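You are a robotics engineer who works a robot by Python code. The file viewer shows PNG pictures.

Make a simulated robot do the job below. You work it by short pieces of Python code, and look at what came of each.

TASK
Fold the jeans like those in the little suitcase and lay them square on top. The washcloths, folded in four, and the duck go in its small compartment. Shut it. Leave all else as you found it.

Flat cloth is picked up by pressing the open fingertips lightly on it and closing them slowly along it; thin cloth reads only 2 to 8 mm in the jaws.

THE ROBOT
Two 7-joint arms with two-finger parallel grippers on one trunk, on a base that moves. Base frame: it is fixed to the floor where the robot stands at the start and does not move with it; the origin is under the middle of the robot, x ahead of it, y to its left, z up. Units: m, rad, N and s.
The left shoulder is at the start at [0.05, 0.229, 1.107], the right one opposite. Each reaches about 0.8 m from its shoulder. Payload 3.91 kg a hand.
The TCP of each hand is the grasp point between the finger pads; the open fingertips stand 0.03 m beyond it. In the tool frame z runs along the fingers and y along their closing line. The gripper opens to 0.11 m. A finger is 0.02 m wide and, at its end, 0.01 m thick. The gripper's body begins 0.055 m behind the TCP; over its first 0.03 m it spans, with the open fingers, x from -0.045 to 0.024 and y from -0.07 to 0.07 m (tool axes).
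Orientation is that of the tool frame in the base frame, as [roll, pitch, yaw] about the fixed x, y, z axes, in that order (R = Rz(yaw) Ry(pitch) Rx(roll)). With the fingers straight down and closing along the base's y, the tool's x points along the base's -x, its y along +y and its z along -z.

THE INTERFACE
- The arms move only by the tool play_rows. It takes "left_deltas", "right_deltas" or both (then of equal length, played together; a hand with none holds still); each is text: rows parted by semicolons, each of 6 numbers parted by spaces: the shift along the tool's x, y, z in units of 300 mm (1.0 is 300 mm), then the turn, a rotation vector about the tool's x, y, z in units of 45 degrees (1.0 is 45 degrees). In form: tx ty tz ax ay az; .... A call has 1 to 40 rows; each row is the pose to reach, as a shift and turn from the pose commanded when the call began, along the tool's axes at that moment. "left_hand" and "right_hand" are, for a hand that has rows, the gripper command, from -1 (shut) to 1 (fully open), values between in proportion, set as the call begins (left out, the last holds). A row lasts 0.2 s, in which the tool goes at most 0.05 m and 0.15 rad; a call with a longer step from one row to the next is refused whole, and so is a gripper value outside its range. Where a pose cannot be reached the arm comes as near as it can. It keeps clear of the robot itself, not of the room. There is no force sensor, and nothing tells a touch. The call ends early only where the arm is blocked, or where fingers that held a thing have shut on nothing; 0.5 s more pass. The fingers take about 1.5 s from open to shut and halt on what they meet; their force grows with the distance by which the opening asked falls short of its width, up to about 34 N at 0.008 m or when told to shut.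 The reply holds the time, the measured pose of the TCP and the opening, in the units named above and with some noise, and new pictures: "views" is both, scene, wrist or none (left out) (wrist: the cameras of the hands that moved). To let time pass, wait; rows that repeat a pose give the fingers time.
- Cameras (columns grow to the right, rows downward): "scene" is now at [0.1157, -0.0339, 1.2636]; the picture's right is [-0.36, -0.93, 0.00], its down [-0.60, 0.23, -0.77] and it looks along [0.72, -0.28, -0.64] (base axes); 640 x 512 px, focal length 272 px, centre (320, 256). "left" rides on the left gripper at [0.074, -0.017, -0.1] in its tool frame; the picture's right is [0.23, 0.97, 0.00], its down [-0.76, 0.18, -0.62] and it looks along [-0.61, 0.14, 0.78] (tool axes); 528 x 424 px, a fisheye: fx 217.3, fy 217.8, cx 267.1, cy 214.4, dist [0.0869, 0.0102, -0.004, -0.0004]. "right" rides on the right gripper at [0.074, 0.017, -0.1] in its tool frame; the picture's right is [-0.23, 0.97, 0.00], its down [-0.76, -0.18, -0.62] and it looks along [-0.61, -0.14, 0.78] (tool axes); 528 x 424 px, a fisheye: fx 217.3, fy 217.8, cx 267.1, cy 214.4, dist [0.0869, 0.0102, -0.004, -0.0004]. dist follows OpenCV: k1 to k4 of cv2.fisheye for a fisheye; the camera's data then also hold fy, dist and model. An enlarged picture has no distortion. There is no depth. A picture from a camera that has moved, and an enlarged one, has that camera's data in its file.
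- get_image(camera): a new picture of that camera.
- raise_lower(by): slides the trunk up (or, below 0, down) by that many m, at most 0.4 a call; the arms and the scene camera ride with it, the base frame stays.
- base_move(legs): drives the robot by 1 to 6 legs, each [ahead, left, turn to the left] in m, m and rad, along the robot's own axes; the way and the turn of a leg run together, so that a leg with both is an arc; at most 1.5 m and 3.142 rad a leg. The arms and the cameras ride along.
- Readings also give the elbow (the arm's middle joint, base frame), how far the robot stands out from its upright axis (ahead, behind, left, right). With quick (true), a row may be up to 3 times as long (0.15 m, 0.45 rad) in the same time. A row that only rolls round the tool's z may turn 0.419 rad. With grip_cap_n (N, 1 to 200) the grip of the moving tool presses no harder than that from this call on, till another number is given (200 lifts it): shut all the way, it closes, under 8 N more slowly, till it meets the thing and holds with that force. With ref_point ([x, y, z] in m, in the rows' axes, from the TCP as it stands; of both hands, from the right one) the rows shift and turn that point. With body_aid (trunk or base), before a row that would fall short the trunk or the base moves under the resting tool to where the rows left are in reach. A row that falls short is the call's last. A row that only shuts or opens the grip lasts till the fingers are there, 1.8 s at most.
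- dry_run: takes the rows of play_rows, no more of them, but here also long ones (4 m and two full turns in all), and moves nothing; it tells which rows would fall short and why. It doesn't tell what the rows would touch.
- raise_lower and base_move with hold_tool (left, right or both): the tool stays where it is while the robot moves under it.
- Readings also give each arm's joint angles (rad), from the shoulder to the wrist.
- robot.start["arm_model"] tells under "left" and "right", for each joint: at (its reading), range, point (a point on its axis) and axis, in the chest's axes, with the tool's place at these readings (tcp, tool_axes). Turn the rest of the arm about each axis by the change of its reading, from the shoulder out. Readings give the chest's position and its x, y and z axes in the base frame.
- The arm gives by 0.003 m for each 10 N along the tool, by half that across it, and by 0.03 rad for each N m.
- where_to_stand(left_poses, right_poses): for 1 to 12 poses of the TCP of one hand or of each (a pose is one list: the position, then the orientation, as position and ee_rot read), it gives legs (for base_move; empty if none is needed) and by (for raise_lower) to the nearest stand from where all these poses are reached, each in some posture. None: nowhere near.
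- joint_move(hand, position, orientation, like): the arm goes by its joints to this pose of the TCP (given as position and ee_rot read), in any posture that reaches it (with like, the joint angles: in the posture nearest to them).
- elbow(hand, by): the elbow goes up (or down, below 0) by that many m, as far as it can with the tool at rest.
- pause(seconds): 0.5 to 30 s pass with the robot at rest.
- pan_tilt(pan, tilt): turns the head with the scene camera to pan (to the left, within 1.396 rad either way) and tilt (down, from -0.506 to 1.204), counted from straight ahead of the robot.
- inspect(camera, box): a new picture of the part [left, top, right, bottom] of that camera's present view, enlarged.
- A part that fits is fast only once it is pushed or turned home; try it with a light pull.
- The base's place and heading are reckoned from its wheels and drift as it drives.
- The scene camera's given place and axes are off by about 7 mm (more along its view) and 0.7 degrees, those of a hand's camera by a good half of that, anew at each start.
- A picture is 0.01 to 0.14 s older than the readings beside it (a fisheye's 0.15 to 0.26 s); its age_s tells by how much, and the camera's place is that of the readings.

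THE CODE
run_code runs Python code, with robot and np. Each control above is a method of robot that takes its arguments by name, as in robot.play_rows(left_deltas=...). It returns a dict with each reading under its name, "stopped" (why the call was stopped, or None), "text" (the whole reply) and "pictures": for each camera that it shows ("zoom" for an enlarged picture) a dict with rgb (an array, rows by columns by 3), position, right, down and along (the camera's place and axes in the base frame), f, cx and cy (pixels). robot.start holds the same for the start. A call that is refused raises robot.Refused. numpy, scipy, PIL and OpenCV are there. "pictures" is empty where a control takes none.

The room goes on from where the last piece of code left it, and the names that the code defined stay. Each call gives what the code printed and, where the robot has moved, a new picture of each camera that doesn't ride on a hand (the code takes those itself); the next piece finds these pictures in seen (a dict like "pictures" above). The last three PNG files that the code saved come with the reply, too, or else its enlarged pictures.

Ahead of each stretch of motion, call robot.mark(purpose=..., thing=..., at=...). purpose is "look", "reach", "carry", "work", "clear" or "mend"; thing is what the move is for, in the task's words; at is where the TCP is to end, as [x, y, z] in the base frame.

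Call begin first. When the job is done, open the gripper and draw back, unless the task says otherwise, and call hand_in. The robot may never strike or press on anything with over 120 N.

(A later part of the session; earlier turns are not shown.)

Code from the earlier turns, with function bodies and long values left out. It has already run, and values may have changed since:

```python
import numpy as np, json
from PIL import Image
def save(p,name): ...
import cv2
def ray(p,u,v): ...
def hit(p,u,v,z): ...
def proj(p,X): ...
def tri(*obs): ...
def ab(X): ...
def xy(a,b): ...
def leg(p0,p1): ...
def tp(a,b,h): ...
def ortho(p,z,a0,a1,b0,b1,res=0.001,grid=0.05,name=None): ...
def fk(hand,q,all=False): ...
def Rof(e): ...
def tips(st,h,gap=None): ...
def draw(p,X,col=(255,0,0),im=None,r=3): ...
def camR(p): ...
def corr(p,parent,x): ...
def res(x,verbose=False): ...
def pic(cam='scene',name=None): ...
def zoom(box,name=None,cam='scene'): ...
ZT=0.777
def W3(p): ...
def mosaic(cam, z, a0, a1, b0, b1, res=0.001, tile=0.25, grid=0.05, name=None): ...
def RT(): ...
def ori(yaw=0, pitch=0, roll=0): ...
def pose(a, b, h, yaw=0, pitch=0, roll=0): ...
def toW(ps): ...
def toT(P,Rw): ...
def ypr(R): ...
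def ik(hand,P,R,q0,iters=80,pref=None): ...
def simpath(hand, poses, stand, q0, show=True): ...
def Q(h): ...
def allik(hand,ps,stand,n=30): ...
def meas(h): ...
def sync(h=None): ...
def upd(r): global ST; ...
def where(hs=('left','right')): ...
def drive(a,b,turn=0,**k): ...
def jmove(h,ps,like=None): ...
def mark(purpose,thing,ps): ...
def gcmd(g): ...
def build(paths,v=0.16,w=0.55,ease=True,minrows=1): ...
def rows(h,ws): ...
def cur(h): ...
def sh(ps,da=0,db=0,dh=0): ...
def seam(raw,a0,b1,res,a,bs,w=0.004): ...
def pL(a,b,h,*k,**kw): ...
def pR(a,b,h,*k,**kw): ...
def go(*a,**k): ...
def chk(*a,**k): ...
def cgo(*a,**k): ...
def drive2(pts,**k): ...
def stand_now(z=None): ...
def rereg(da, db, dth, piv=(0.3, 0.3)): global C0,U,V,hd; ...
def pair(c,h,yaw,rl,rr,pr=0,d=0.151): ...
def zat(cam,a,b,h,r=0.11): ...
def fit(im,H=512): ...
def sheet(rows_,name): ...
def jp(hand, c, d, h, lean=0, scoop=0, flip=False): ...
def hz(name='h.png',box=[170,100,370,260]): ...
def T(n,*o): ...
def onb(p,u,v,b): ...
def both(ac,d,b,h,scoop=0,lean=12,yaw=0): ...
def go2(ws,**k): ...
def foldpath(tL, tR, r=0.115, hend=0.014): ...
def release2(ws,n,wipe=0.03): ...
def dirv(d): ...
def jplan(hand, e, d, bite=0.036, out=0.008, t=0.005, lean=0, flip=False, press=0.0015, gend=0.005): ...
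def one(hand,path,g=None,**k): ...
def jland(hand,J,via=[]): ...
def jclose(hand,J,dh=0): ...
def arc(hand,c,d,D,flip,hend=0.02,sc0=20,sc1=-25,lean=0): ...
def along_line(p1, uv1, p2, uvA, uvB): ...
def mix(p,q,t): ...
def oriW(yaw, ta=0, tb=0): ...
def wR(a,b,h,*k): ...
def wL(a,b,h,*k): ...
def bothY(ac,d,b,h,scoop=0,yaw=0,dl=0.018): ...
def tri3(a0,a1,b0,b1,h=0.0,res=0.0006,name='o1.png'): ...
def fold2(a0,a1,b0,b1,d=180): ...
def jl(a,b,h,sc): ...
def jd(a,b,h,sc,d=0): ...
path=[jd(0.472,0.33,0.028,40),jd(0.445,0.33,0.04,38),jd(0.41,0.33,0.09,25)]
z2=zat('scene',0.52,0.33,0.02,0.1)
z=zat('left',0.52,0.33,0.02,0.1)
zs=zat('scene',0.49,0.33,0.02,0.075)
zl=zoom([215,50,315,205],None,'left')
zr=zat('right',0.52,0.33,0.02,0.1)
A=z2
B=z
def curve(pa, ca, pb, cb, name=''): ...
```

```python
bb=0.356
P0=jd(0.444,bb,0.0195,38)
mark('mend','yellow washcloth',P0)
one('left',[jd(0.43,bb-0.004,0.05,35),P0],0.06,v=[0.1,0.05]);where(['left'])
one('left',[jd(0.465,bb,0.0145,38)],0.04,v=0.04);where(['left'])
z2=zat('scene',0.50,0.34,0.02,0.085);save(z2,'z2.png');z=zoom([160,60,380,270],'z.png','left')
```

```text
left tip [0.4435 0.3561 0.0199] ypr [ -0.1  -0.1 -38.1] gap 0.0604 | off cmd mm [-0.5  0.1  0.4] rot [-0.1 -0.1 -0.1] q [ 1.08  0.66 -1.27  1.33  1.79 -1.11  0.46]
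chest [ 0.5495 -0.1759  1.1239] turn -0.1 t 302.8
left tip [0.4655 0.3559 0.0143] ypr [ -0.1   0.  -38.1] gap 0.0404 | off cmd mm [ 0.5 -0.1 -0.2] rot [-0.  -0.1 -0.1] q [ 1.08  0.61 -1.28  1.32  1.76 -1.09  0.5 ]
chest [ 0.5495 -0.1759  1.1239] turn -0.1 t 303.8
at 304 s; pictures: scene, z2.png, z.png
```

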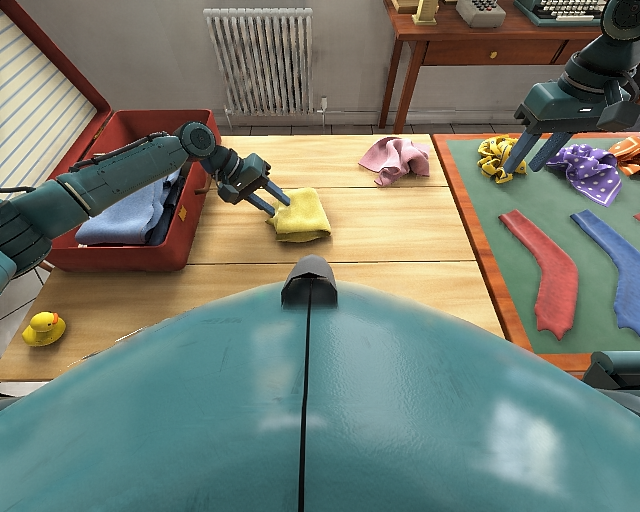

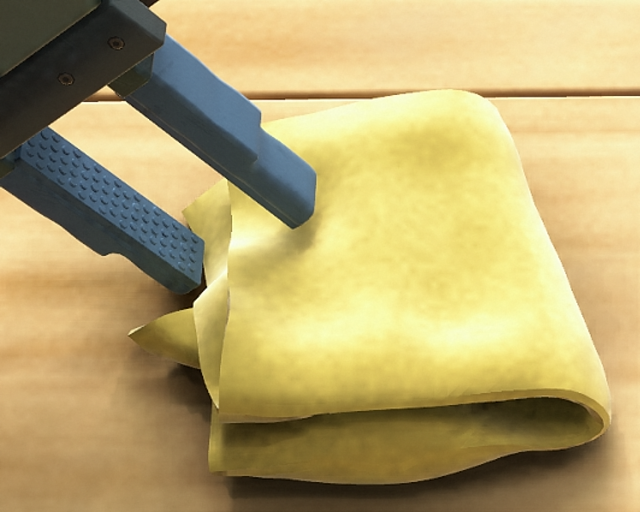

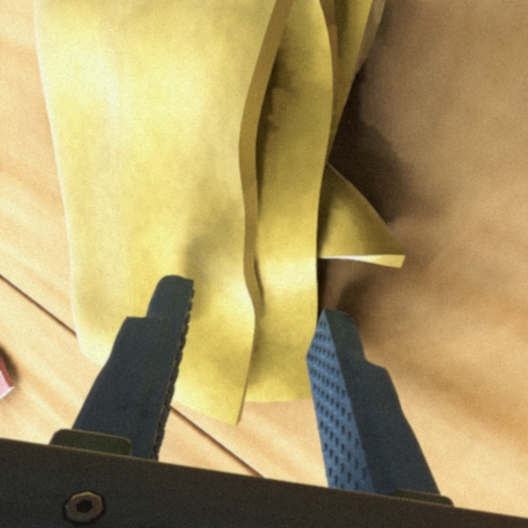

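```python
one('left',[jd(0.469,bb,0.005,22)],0.046,v=0.04);where(['left'])
one('left',[jd(0.479,bb,0.003,24)],0.024,v=0.04);where(['left'])
z2=zat('scene',0.50,0.34,0.02,0.085);save(z2,'z2.png');z=zoom([160,60,380,270],'z.png','left')
```

```text
left tip [0.4695 0.3562 0.0074] ypr [  0.    0.3 -21.8] gap 0.0460 | off cmd mm [0.5 0.2 2.4] rot [0.3 0.2 0. ] q [ 1.2   0.52 -1.42  1.34  1.54 -1.19  0.75]
chest [ 0.5496 -0.1762  1.1239] turn -0.1 t 304.8
left tip [0.4782 0.3564 0.0048] ypr [  0.3   0.1 -23.9] gap 0.0236 | off cmd mm [-0.8  0.4  1.8] rot [0.1 0.1 0.3] q [ 1.18  0.51 -1.4   1.33  1.56 -1.17  0.74]
chest [ 0.5494 -0.1761  1.1239] turn -0.1 t 305.7
at 306 s; pictures: scene, z2.png, z.png
```

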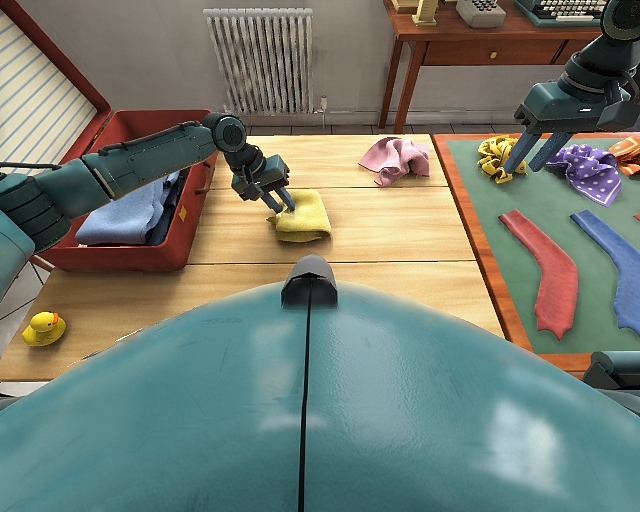

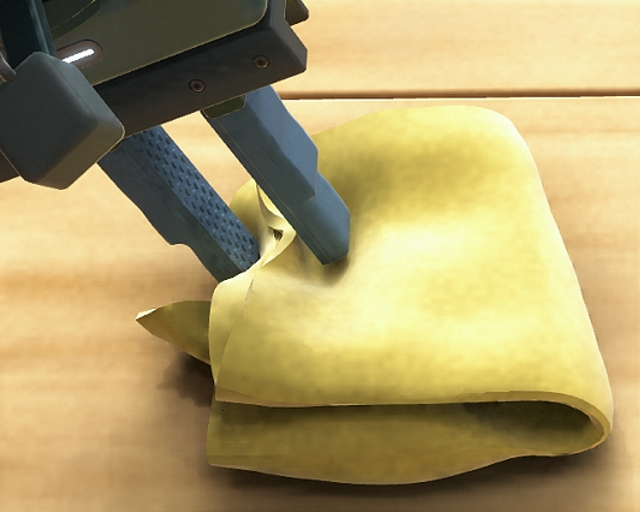

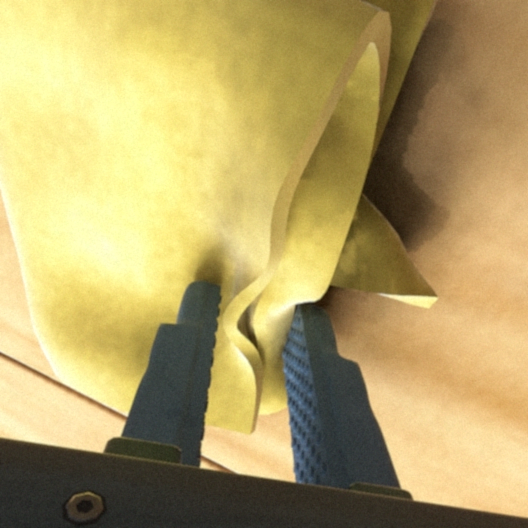

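```python
one('left',[jd(0.486,bb,0.003,26)],0.0,v=0.04,hold=2);where(['left'])
z2=zat('scene',0.50,0.34,0.02,0.085);save(z2,'z2.png');z=zoom([160,60,380,270],'z.png','left')
```

```text
left tip [0.4853 0.357  0.006 ] ypr [  0.2   0.3 -25.9] gap 0.0076 | off cmd mm [-0.7  1.   3. ] rot [0.3 0.1 0.2] q [ 1.17  0.51 -1.39  1.32  1.57 -1.15  0.72]
chest [ 0.5494 -0.1762  1.1239] turn -0.1 t 306.5
at 307 s; pictures: scene, z2.png, z.png
```

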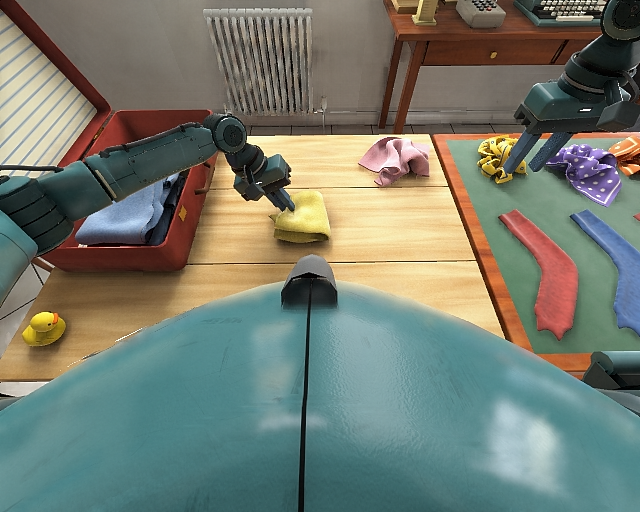

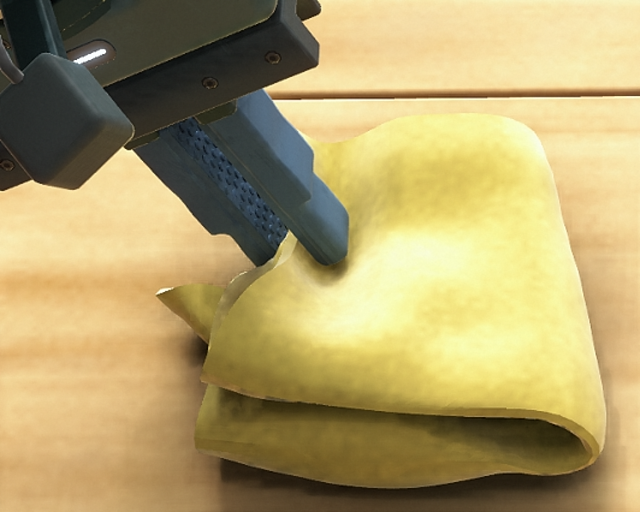

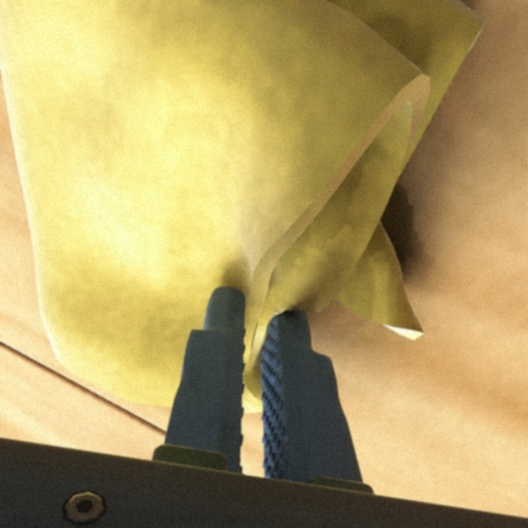

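```python
path=[jd(0.49,bb,0.04,22),jd(0.52,bb-0.005,0.12,12),jd(0.54,bb-0.015,0.20,6),jd(0.54,bb-0.02,0.275,5)]
mark('mend','yellow washcloth',path[-1])
one('left',path,v=[0.06,0.12,0.14,0.14]);where(['left'])
z2=zat('scene',0.53,0.34,0.12,0.13);save(z2,'z2.png');z=zoom([120,40,420,290],'z.png','left');zr=zat('right',0.53,0.34,0.12,0.14);save(zr,'z3.png')
```

```text
left tip [0.5401 0.3361 0.2755] ypr [-0.3  0.1 -5.2] gap 0.0066 | off cmd mm [0.1 0.1 0.5] rot [ 0.1 -0.2 -0.3] q [ 1.74  0.2  -1.35  1.22  1.69 -1.79  1.07]
chest [ 0.5495 -0.1759  1.1237] turn -0.1 t 309.5
at 310 s; pictures: scene, z2.png, z.png, z3.png
```

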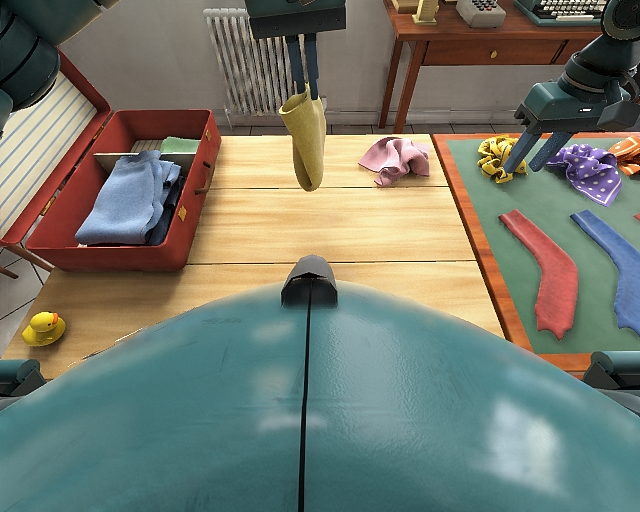

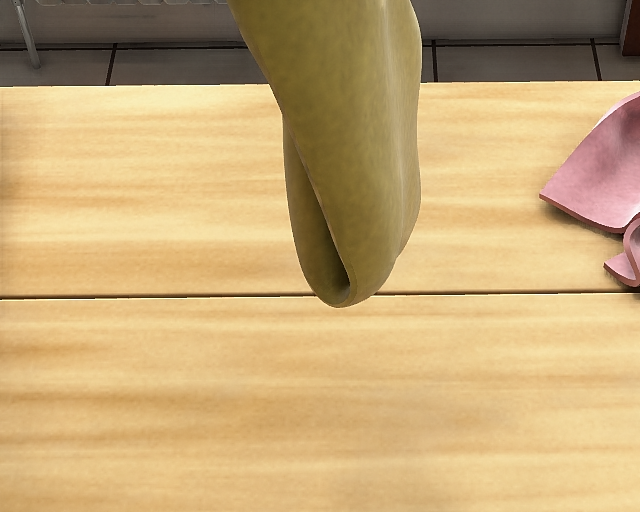

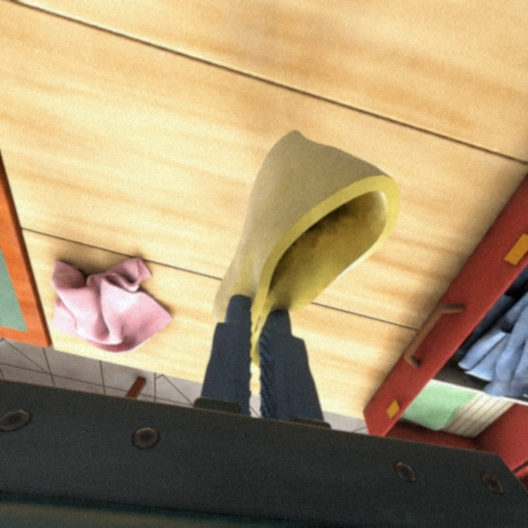

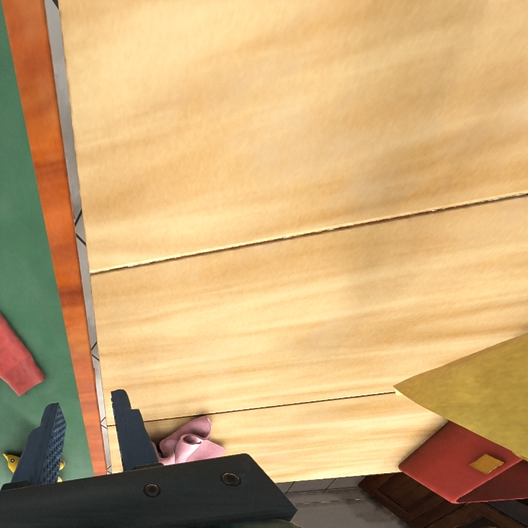

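```python
pr=pic('right','r.png');zs=zoom([240,50,380,200],'z.png');zr=zoom([330,130,528,330],'z2.png','right')
```

```text
at 312 s; pictures: r.png, z.png, z2.png
```

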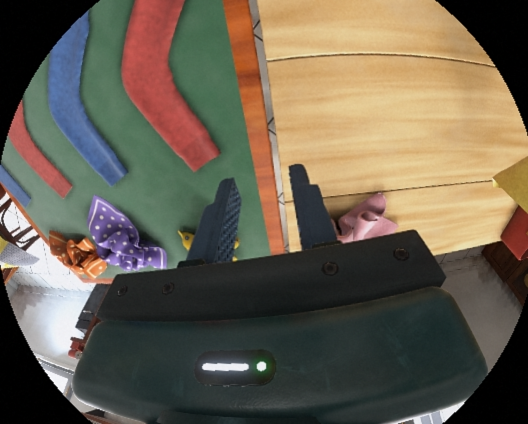

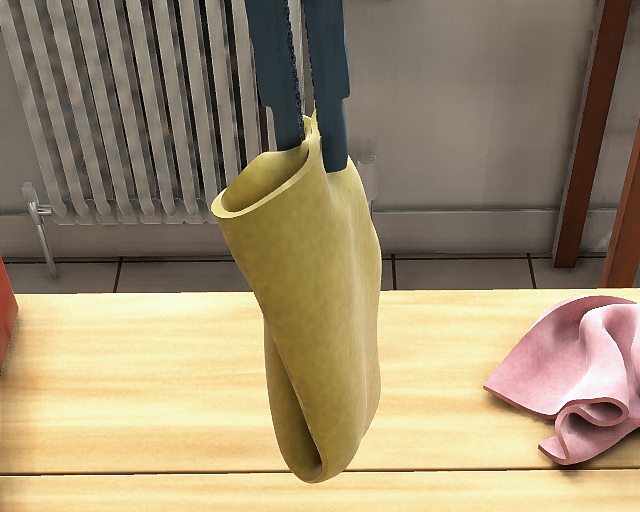

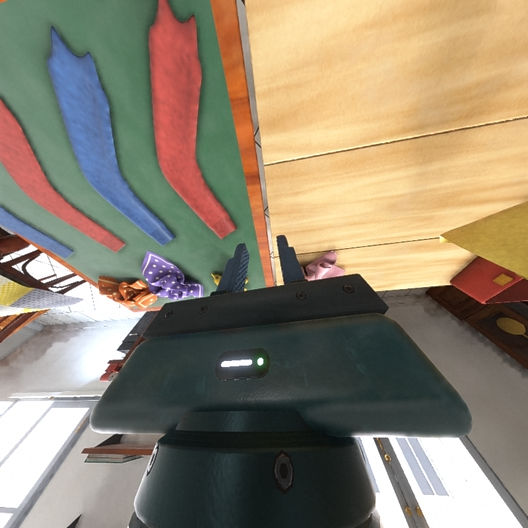

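```python
T('low',(zs,320,481),(pr,493,178));where()
zl=zoom([225,60,365,240],'z.png','left')
```

```text
low [0.5356 0.3805 0.0507] [0.0052, 0.0052]
left tip [0.5401 0.3361 0.2755] ypr [-0.3  0.1 -5.2] gap 0.0066 | off cmd mm [0.1 0.1 0.5] rot [ 0.1 -0.2 -0.3] q [ 1.74  0.2  -1.35  1.22  1.69 -1.79  1.07]
right tip [0.9056 0.2899 0.1691] ypr [ 4.8  0.1 -0.1] gap 0.0360 | off cmd mm [ 0.6 -0.1  0.1] rot [ 0.1 -0.1 -0.2] q [ 1.75  1.11 -1.68  1.68  1.66 -1.62  0.48]
chest [ 0.5495 -0.1759  1.1237] turn -0.1 t 309.5
at 312 s; pictures: z.png
```

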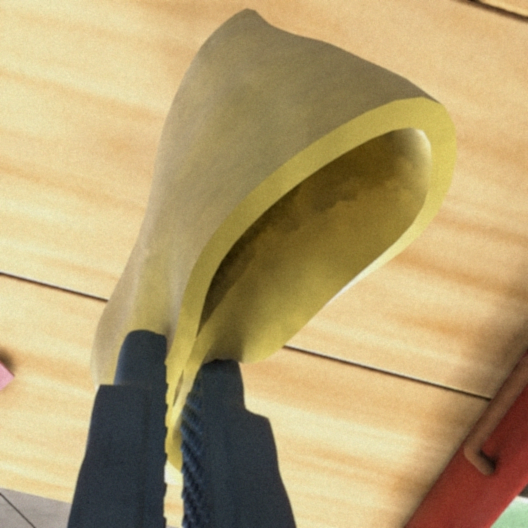

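```python
T('low',(zs,320,481),(zl,250,10));T('low2',(pr,493,178),(zl,250,10));T('crease top',(zs,212,208),(zl,450,120))
for h in (0.0,0.05,0.1,0.15,0.2): 
    o,d=ray(pr,493,178);t=(ZT+h-o[2])/d[2];print(h,ab(o+t*d))
```

```text
low [0.5416 0.258  0.1618] [0.0012, 0.0012]
low2 [0.5683 0.3055 0.0972] [0.0566, 0.0566]
crease top [0.5048 0.2702 0.2909] [0.0023, 0.0023]
0.0 [0.4549 0.4221 0.777 ]
0.05 [0.5283 0.3872 0.827 ]
0.1 [0.6016 0.3523 0.877 ]
0.15 [0.675  0.3174 0.927 ]
0.2 [0.7483 0.2825 0.977 ]
at 312 s; pictures: none, as the robot has not moved
```

```python
def plane_a(p,a,b0,b1,h0,h1,res=0.0007):
    bs=np.arange(b1,b0,-res);hs=np.arange(h1,h0,-res);B_,H_=np.meshgrid(bs,hs)
    pts=np.array([W3([a,0,ZT])])+(B_.ravel()[:,None])*(W3([a,1,ZT])-W3([a,0,ZT]))[None]+H_.ravel()[:,None]*np.array([[0,0,1.]])
    uv=proj(p,pts).astype(np.float32);uv[np.isnan(uv)]=-1
    return cv2.remap(p['rgb'],uv[:,0].reshape(B_.shape),uv[:,1].reshape(B_.shape),cv2.INTER_LINEAR)
Image.fromarray(plane_a(pr,0.535,0.15,0.55,-0.01,0.32)).save('z.png')
for uv in ((493,178),(527,156),(526,212)):
    o,d=ray(pr,*uv);o2=ab(o);d2=ab(o+d)-o2;t=(0.535-o2[0])/d2[0];print(uv,o2+t*d2-[0,0,ZT])
```

```text
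(493, 178) [0.535  0.384  0.0546]
(527, 156) [0.535  0.3215 0.0966]
(526, 212) [0.535  0.3921 0.1361]
at 312 s; pictures: z.png
```

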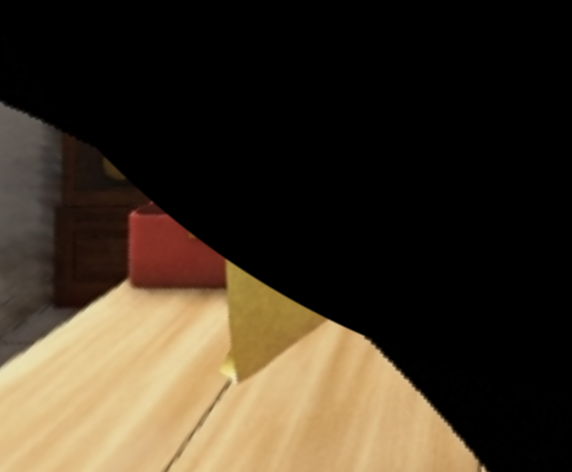

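```python
path=[jd(0.53,0.35,0.265,20,62)]
mark('look','yellow washcloth',path[-1])
one('left',path,v=0.1);where(['left'])
zs=zoom([230,50,390,210],'z.png');pr=pic('right','r.png');zl=zoom([140,40,400,260],'z2.png','left')
```

```text
left tip [0.5303 0.3499 0.2645] ypr [ 61.9   0.  -19.9] gap 0.0060 | off cmd mm [ 0.3 -0.1 -0.5] rot [-0.1  0.  -0.1] q [ 1.73  0.37 -1.38  1.56  1.49 -1.55  2.28]
chest [ 0.5494 -0.1758  1.1238] turn -0.1 t 314.4
at 315 s; pictures: scene, z.png, r.png, z2.png
```

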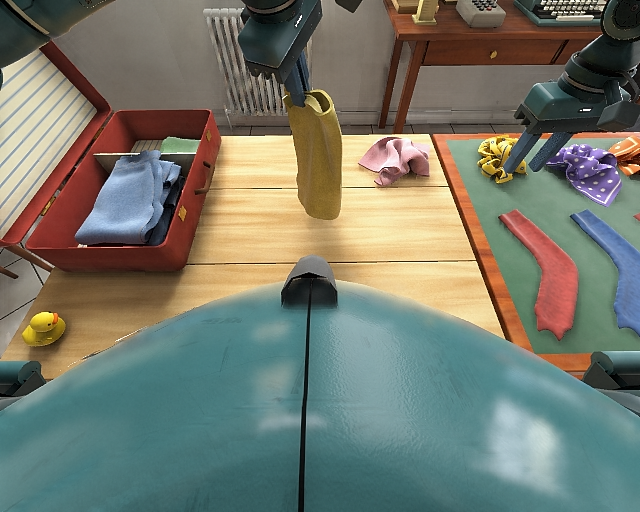

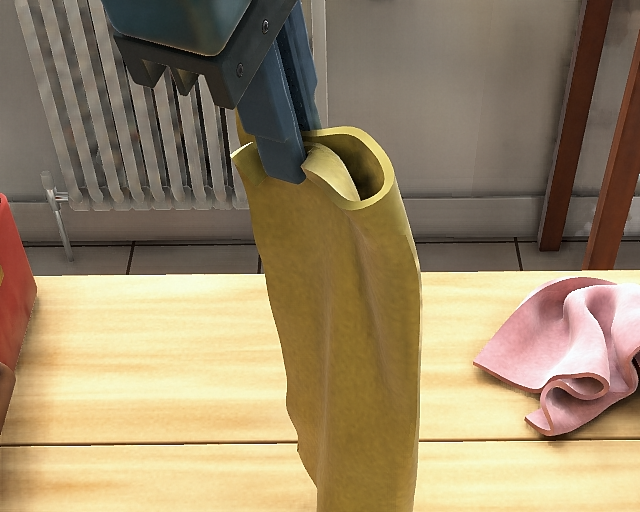

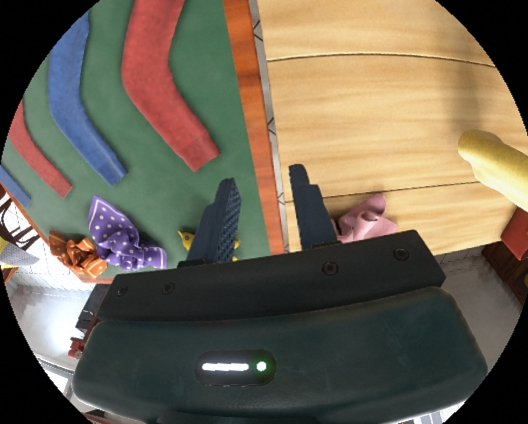

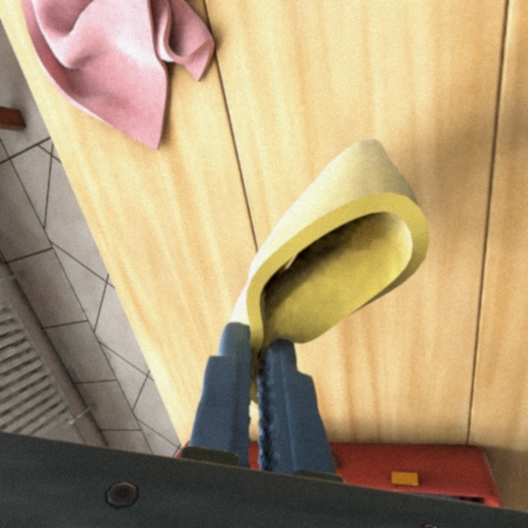

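```python
zs=zoom([240,80,400,240],'z.png');zr=zoom([420,100,528,230],'z2.png','right');where(['left'])
```

```text
left tip [0.5303 0.3499 0.2645] ypr [ 61.9   0.  -19.9] gap 0.0060 | off cmd mm [ 0.3 -0.1 -0.5] rot [-0.1  0.  -0.1] q [ 1.73  0.37 -1.38  1.56  1.49 -1.55  2.28]
chest [ 0.5494 -0.1758  1.1238] turn -0.1 t 314.4
at 318 s; pictures: z.png, z2.png
```

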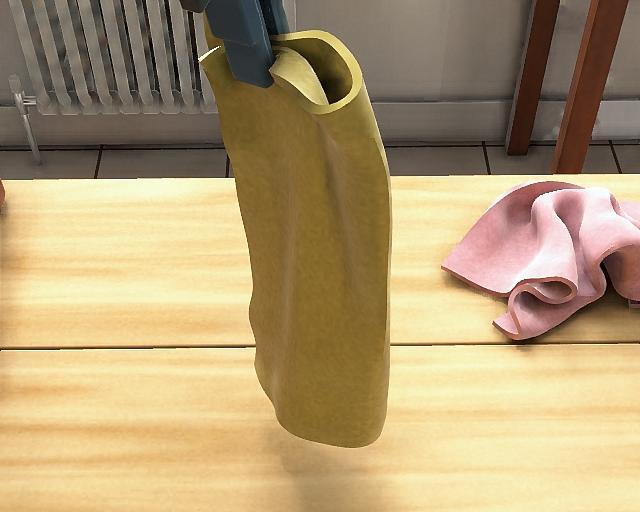

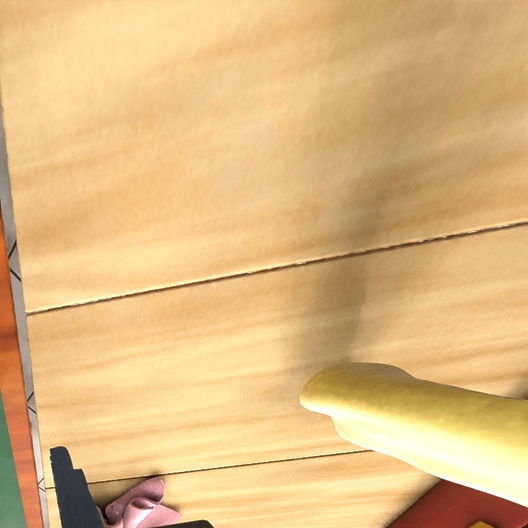

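```python
bb=0.35
path=[jd(0.47,bb,0.27,8,38),jd(0.43,bb,0.26,0,25),jd(0.46,bb,0.235,-5,20),jd(0.52,bb,0.2,-12,12),jd(0.59,bb,0.145,-20,5),jd(0.635,bb,0.09,-25,0),jd(0.655,bb,0.06,-28,0)]
mark('mend','yellow washcloth',path[-1])
one('left',path,v=0.10);where(['left'])
zs=zat('scene',0.55,0.33,0.02,0.13);save(zs,'z.png');pr=pic('right');zl=pic('left','l.png');zr=zat('right',0.55,0.33,0.02,0.13);save(zr,'z2.png')
```

```text
Traceback (most recent call last):
  File "code144", line 4, in <module>
    one('left',path,v=0.10);where(['left'])
    ~~~^^^^^^^^^^^^^^^^^^^^
  File "code83", line 11, in one
    return cgo(L=path,gl=g,**k) if hand=='left' else cgo(R=path,gr=g,**k)
           ~~~^^^^^^^^^^^^^^^^^
  File "code49", line 14, in cgo
    chk(*a,**k);return go(*a,**k)
    ~~~^^^^^^^^
  File "code49", line 12, in chk
    if 'every row is in reach' not in t: raise RuntimeError(t)
                                         ^^^^^^^^^^^^^^^^^^^^^
RuntimeError: left hand would fall short: row 18, 19, 20, 21, 22 (row 18: joint 2 at its end (1 is at the shoulder); short by 0.01 m and 0.017 rad; no clear posture reaches the last pose from here; it does with the base 0.071 m ahead and -0.071 to the left; it does with the tool turned by [0.052, -0.489, -0.175] rad about the base axes; with body_aid the robot looks for a place from which the rows are in reach)
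at 318 s; pictures: scene
```

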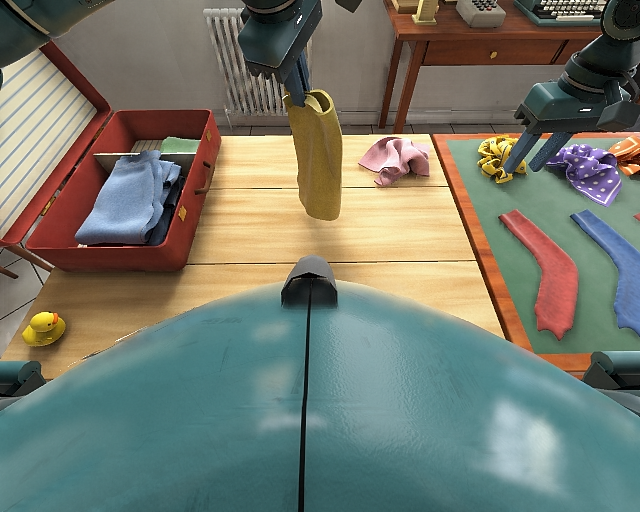

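```python
bb=0.335
path=[jd(0.46,bb,0.27,8,38),jd(0.41,bb,0.26,0,25),jd(0.44,bb,0.235,-4,20),jd(0.50,bb,0.2,-6,12),jd(0.57,bb,0.145,-6,5),jd(0.612,bb,0.095,-6,0),jd(0.63,bb,0.07,-5,0)]
mark('mend','yellow washcloth',path[-1])
one('left',path,v=0.10);where(['left'])
zs=zat('scene',0.52,0.32,0.02,0.13);save(zs,'z.png');pr=pic('right');zl=pic('left','l.png');zr=zat('right',0.52,0.32,0.02,0.13);save(zr,'z2.png')
```

```text
left tip [0.6305 0.335  0.0693] ypr [-0.1 -0.1  5.1] gap 0.0060 | off cmd mm [ 0.5  0.  -0.7] rot [-0.1  0.1 -0.1] q [ 1.48 -0.18 -1.64  0.88  1.5  -1.55  1.07]
chest [ 0.5497 -0.1755  1.1221] turn -0.1 t 322.3
at 323 s; pictures: scene, z.png, l.png, z2.png
```

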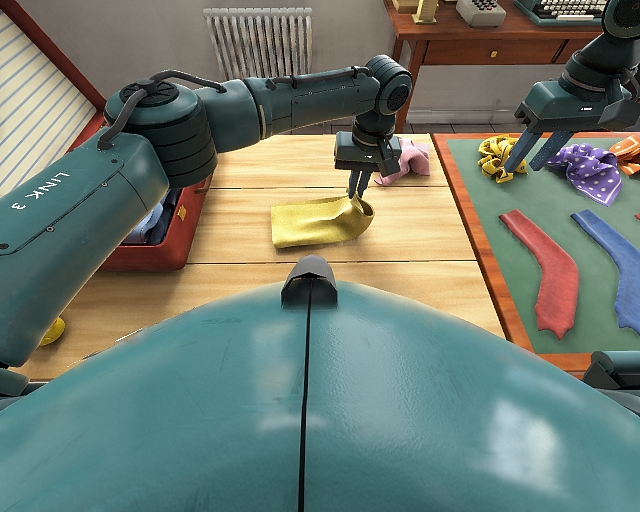

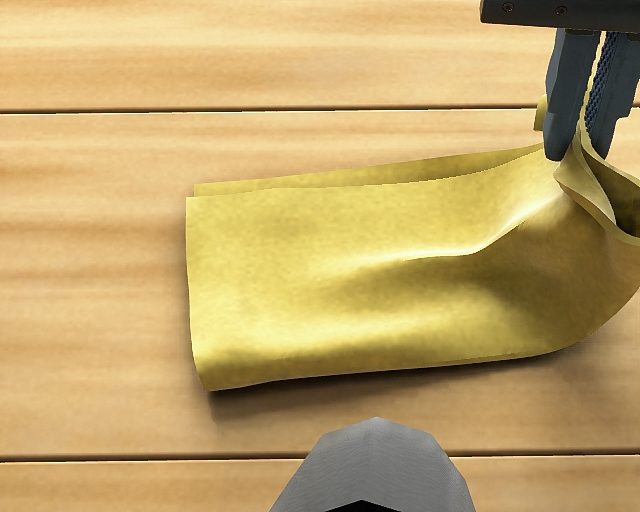

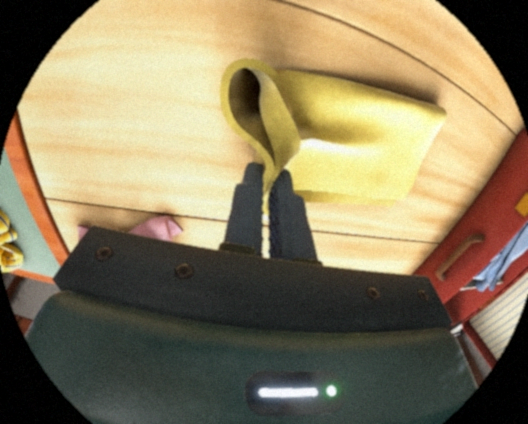

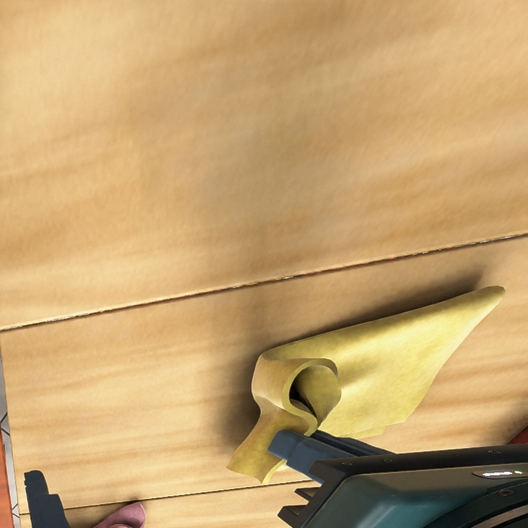

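```python
A=zs;B=zl
T('far-left',(A,186,197),(B,406,200));T('near-left',(A,205,385),(B,447,113));
for uv in ((186,197),(195,183),(210,390),(540,355),(540,147)): print(uv,ab(hit(A,*uv,ZT-0.003)))
C=zr
T('crease end',(C,305,362),(B,243,60));
z=zoom([200,40,330,270],'z.png','left');z2=zat('right',0.63,0.33,0.06,0.06);save(z2,'z2.png');z3=zat('scene',0.63,0.33,0.06,0.06);save(z3,'z3.png')
```

```text
far-left [0.4444 0.3604 0.0124] [0.0001, 0.0001]
near-left [0.4598 0.25   0.0107] [0.0037, 0.0037]
(186, 197) [0.4409 0.3747 0.774 ]
(195, 183) [0.4448 0.3845 0.774 ]
(210, 390) [0.4622 0.2527 0.774 ]
(540, 355) [0.6187 0.271  0.774 ]
(540, 147) [0.6282 0.4085 0.774 ]
crease end [0.6572 0.2685 0.0646] [0.0011, 0.0011]
at 323 s; pictures: z.png, z2.png, z3.png
```

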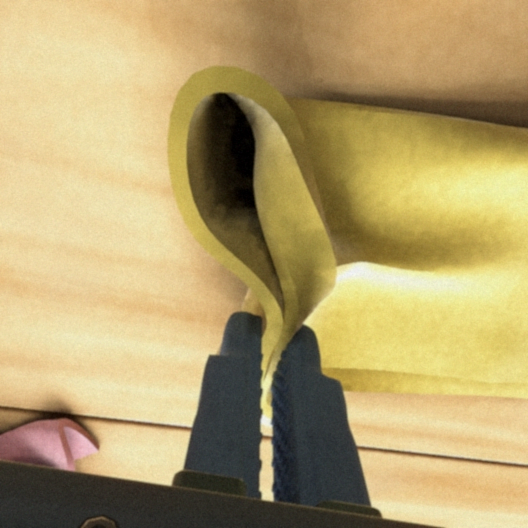

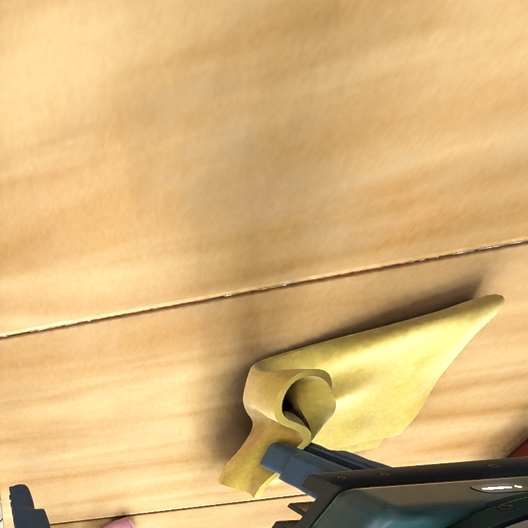

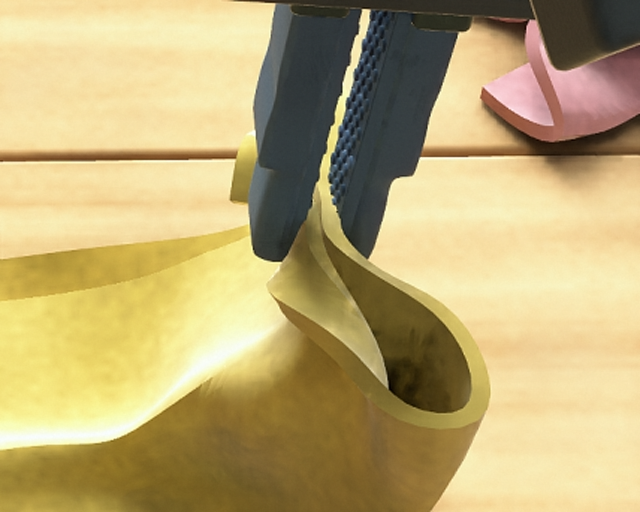

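```python
path=[jd(0.60,0.337,0.093,4,4),jd(0.56,0.335,0.10,15,8),jd(0.515,0.332,0.083,30,9),jd(0.483,0.329,0.052,42,9),jd(0.470,0.327,0.026,48,9)]
mark('work','yellow washcloth',path[-1])
one('left',path,v=0.09);where(['left'])
zs=zat('scene',0.52,0.32,0.02,0.1);save(zs,'z.png');zl=zoom([140,30,400,270],'z2.png','left');zr=zat('right',0.52,0.32,0.02,0.1);save(zr,'z3.png')
```

```text
left tip [0.4702 0.3277 0.0259] ypr [  9.2  -0.1 -48.1] gap 0.0060 | off cmd mm [ 0.2  0.7 -0.1] rot [-0.1 -0.1  0.2] q [ 0.97  0.78 -1.25  1.57  1.8  -0.84  0.63]
chest [ 0.5495 -0.1755  1.1221] turn -0.1 t 325.3
at 325 s; pictures: scene, z.png, z2.png, z3.png
```

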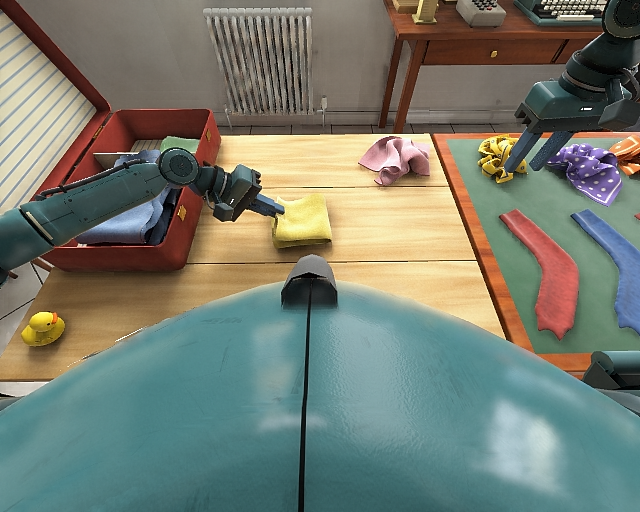

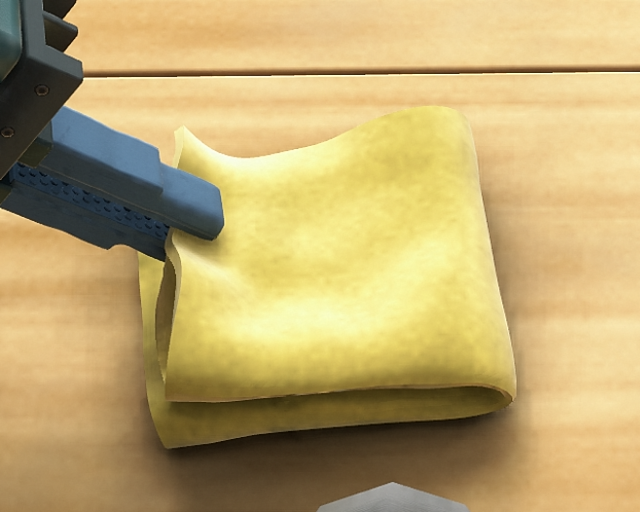

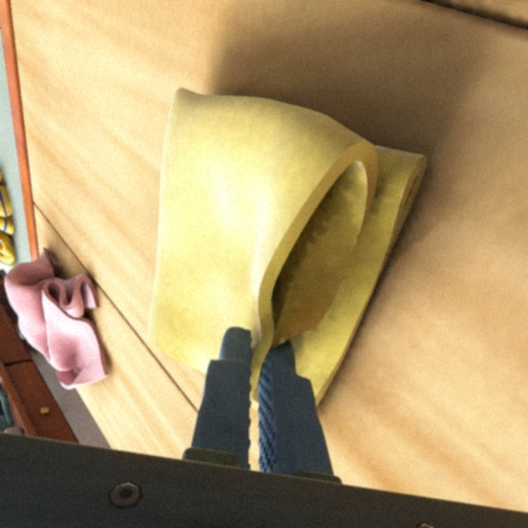

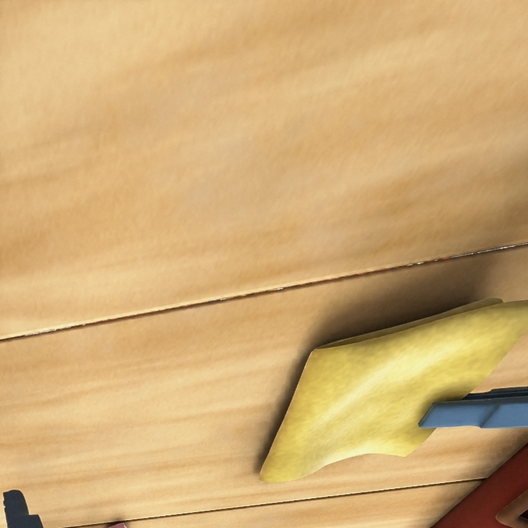

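```python
n9=dirv(9)
def j9(s,h,sc): return jd(0.470+s*n9[0],0.327+s*n9[1],h,sc,9)
one('left',[j9(-0.007,0.022,48)],v=0.04)
mark('clear','yellow washcloth',j9(-0.045,0.06,35))
one('left',[j9(0.006,0.038,48)],0.05,v=0.03)
one('left',[j9(-0.025,0.040,48),j9(-0.045,0.06,35)],v=0.07);where(['left'])
zs=zat('scene',0.52,0.32,0.02,0.1);save(zs,'z.png');zl=zat('left',0.50,0.32,0.01,0.085);save(zl,'z2.png')
```

```text
left tip [0.4251 0.3205 0.0607] ypr [  9.    0.2 -34.9] gap 0.0504 | off cmd mm [-0.4  0.5  0.7] rot [ 0.2  0.2 -0. ] q [ 1.14  0.86 -1.32  1.68  1.68 -1.04  0.84]
chest [ 0.5495 -0.1755  1.1224] turn -0.1 t 328.6
at 329 s; pictures: scene, z.png, z2.png
```

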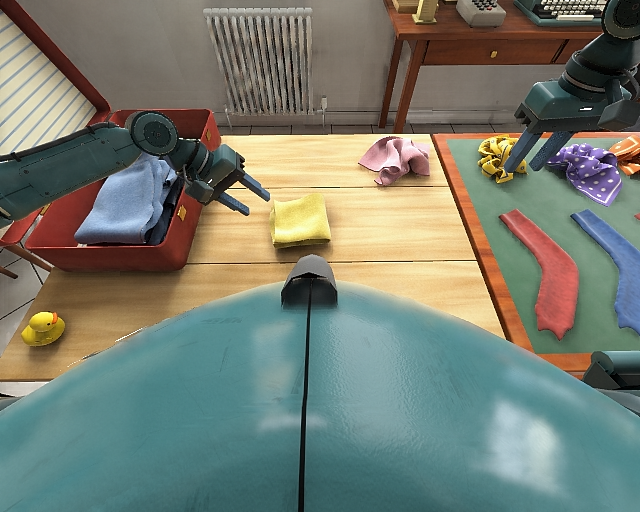

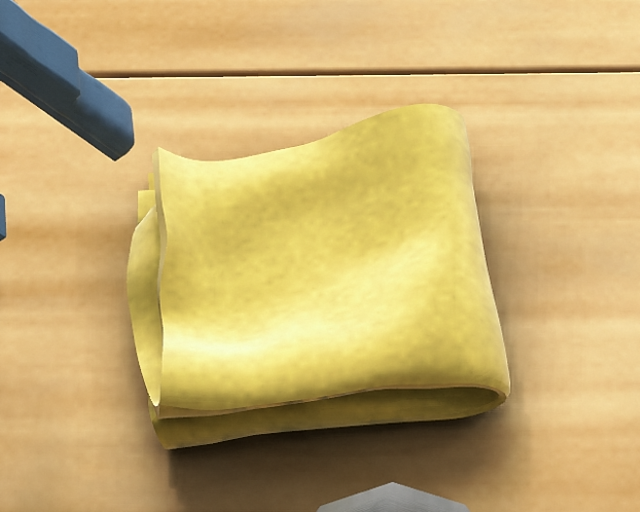

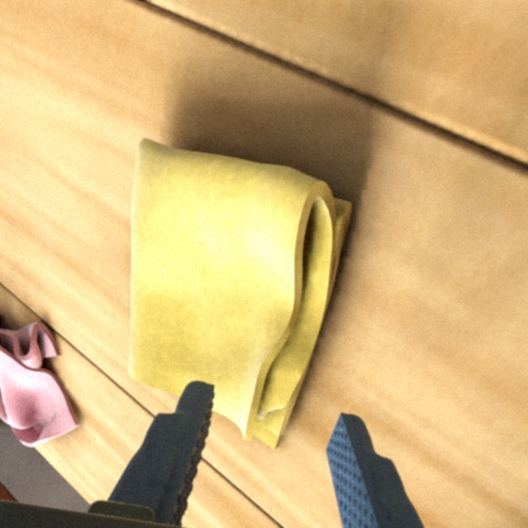

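```python
A=zs;B=zl
T('L1 far',(A,158,148),(B,247,439));T('L3 far',(A,138,191),(B,277,447));T('near low',(A,166,447),(B,351,203));T('near top',(A,160,405),(B,328,185));T('near right',(A,508,392),(B,142,140));T('far right',(A,455,110),(B,130,375))
z1=zat('scene',0.46,0.33,0.015,0.05);z2=zat('left',0.45,0.34,0.01,0.045);sheet([[z1,z2]],'z.png')
```

```text
L1 far [0.4524 0.3705 0.0235] [0.0007, 0.0007]
L3 far [ 0.4407  0.3774 -0.0027] [0.0025, 0.0025]
near low [0.4603 0.2494 0.0002] [0.0014, 0.0014]
near top [0.4609 0.2483 0.0252] [0.0026, 0.0026]
near right [0.5814 0.2658 0.0098] [0.0002, 0.0002]
far right [0.5652 0.3961 0.0187] [0.0008, 0.0008]
at 329 s; pictures: z.png
```

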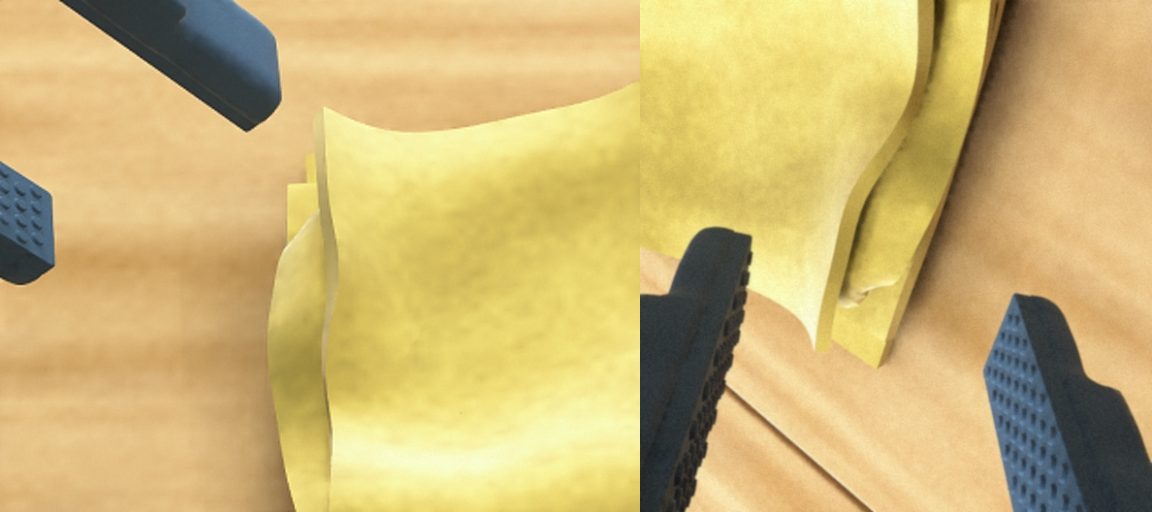

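```python
J=jplan('left',(0.448,0.311),9,bite=0.046,out=0.012,t=0.012,flip=True,press=0.002)
mark('reach','yellow washcloth',J[0][1])
jland('left',J)
one('left',[J[1][1]],J[1][0],v=0.04);where(['left'])
z1=zat('scene',0.48,0.31,0.015,0.07);z2=zoom([190,90,340,260],None,'left');sheet([[z1,z2]],'z.png')
```

```text
left tip [0.4649 0.3138 0.0022] ypr [ 9.   0.2 -9.6] gap 0.0584 | off cmd mm [-0.3  0.1  2. ] rot [ 0.2 -0.  -0. ] q [ 1.27  0.53 -1.55  1.55  1.37 -1.28  1.19]
chest [ 0.5494 -0.176   1.1229] turn -0.1 t 330.2
left tip [0.4798 0.3164 0.0037] ypr [  8.9   0.1 -16.9] gap 0.0274 | off cmd mm [0.1 0.3 2.9] rot [ 0.1 -0.  -0.1] q [ 1.23  0.56 -1.5   1.57  1.4  -1.18  1.14]
chest [ 0.5495 -0.1758  1.1228] turn -0.1 t 331.1
at 331 s; pictures: scene, z.png
```

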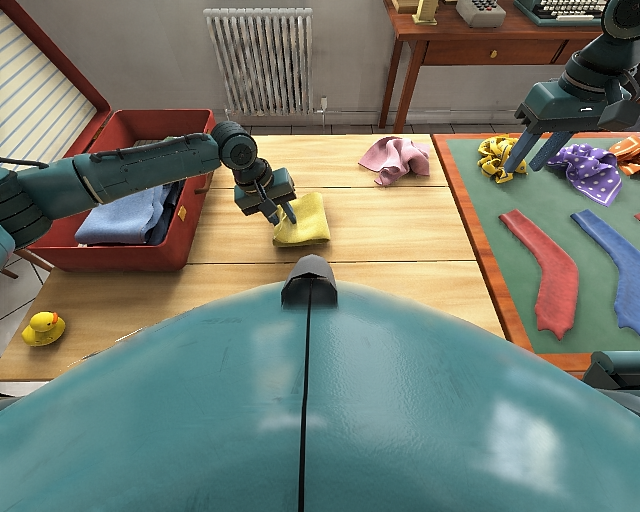

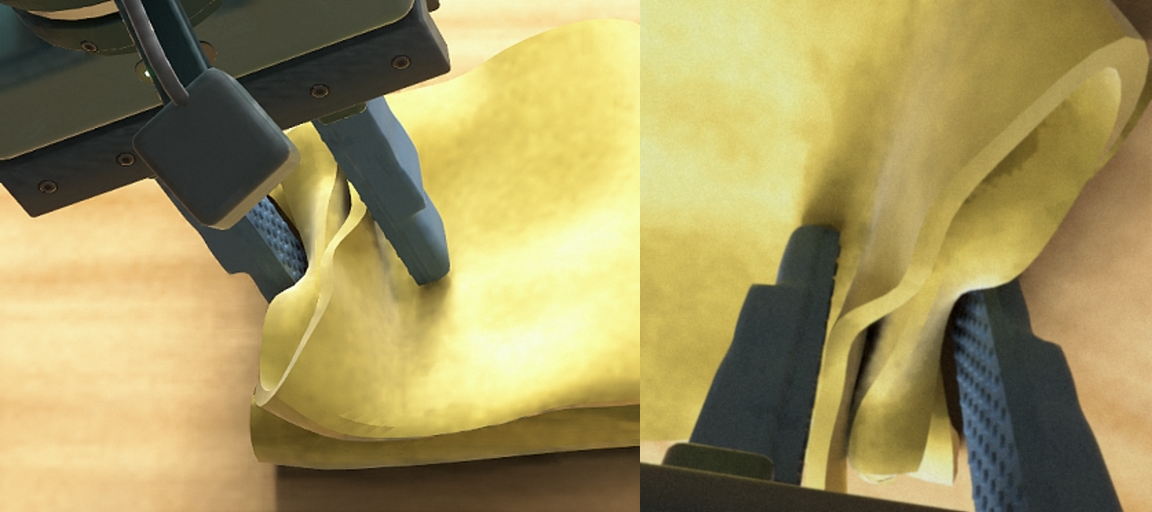

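```python
one('left',[J[2][1]],0.0,v=0.04,hold=2);where(['left'])
z1=zat('scene',0.49,0.31,0.015,0.07);z2=zoom([190,90,340,260],None,'left');sheet([[z1,z2]],'z.png')
```

```text
left tip [0.4909 0.3185 0.008 ] ypr [  8.9   0.4 -21. ] gap 0.0120 | off cmd mm [-0.2  0.6  3.9] rot [ 0.4 -0.1 -0.1] q [ 1.2   0.57 -1.48  1.57  1.41 -1.13  1.12]
chest [ 0.5493 -0.176   1.1228] turn -0.1 t 332.3
at 332 s; pictures: scene, z.png
```

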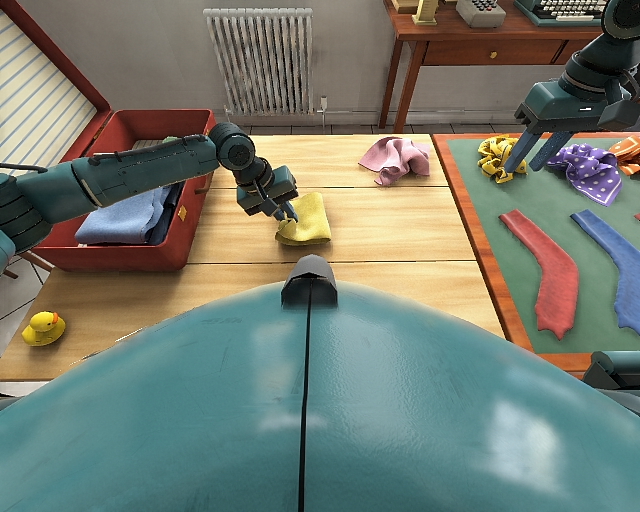

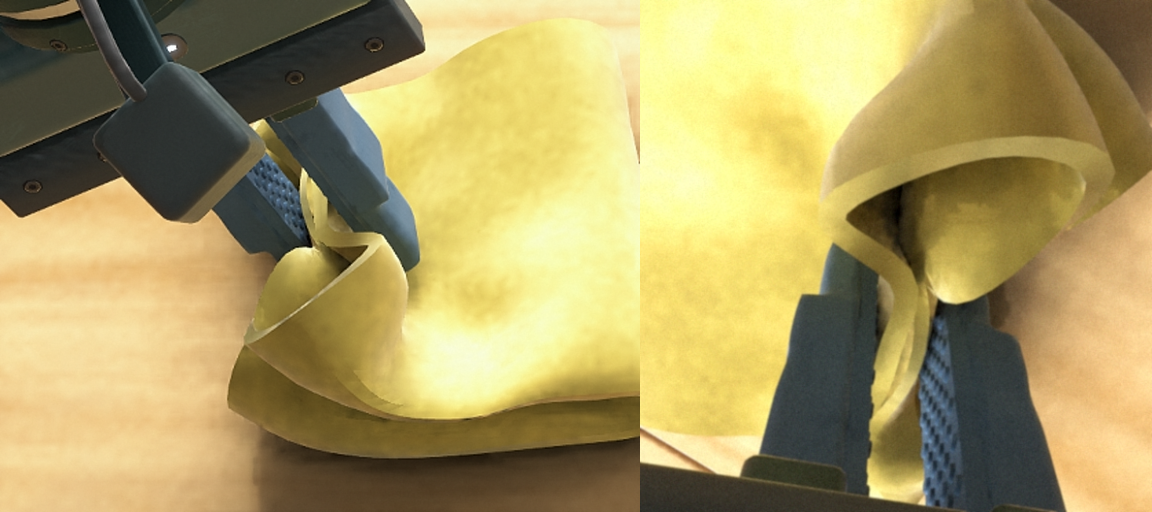

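```python
path=[jd(0.492,0.318,0.04,25,9),jd(0.49,0.33,0.10,30,25),jd(0.47,0.36,0.17,33,60)]
mark('carry','yellow washcloth',path[-1])
one('left',path,v=[0.05,0.1,0.12]);where(['left'])
z1=zat('scene',0.48,0.38,0.13,0.09);z2=zoom([170,50,380,260],None,'left');z3=zat('right',0.48,0.38,0.12,0.09);sheet([[z1,z2,z3]],'z.png')
```

```text
left tip [0.47   0.3602 0.1704] ypr [ 59.8   0.  -33. ] gap 0.0104 | off cmd mm [0.  0.2 0.4] rot [-0.   0.  -0.2] q [ 1.4   0.68 -1.34  1.88  1.13 -1.27  2.26]
chest [ 0.5495 -0.1755  1.1233] turn -0.1 t 335.4
at 335 s; pictures: scene, z.png
```

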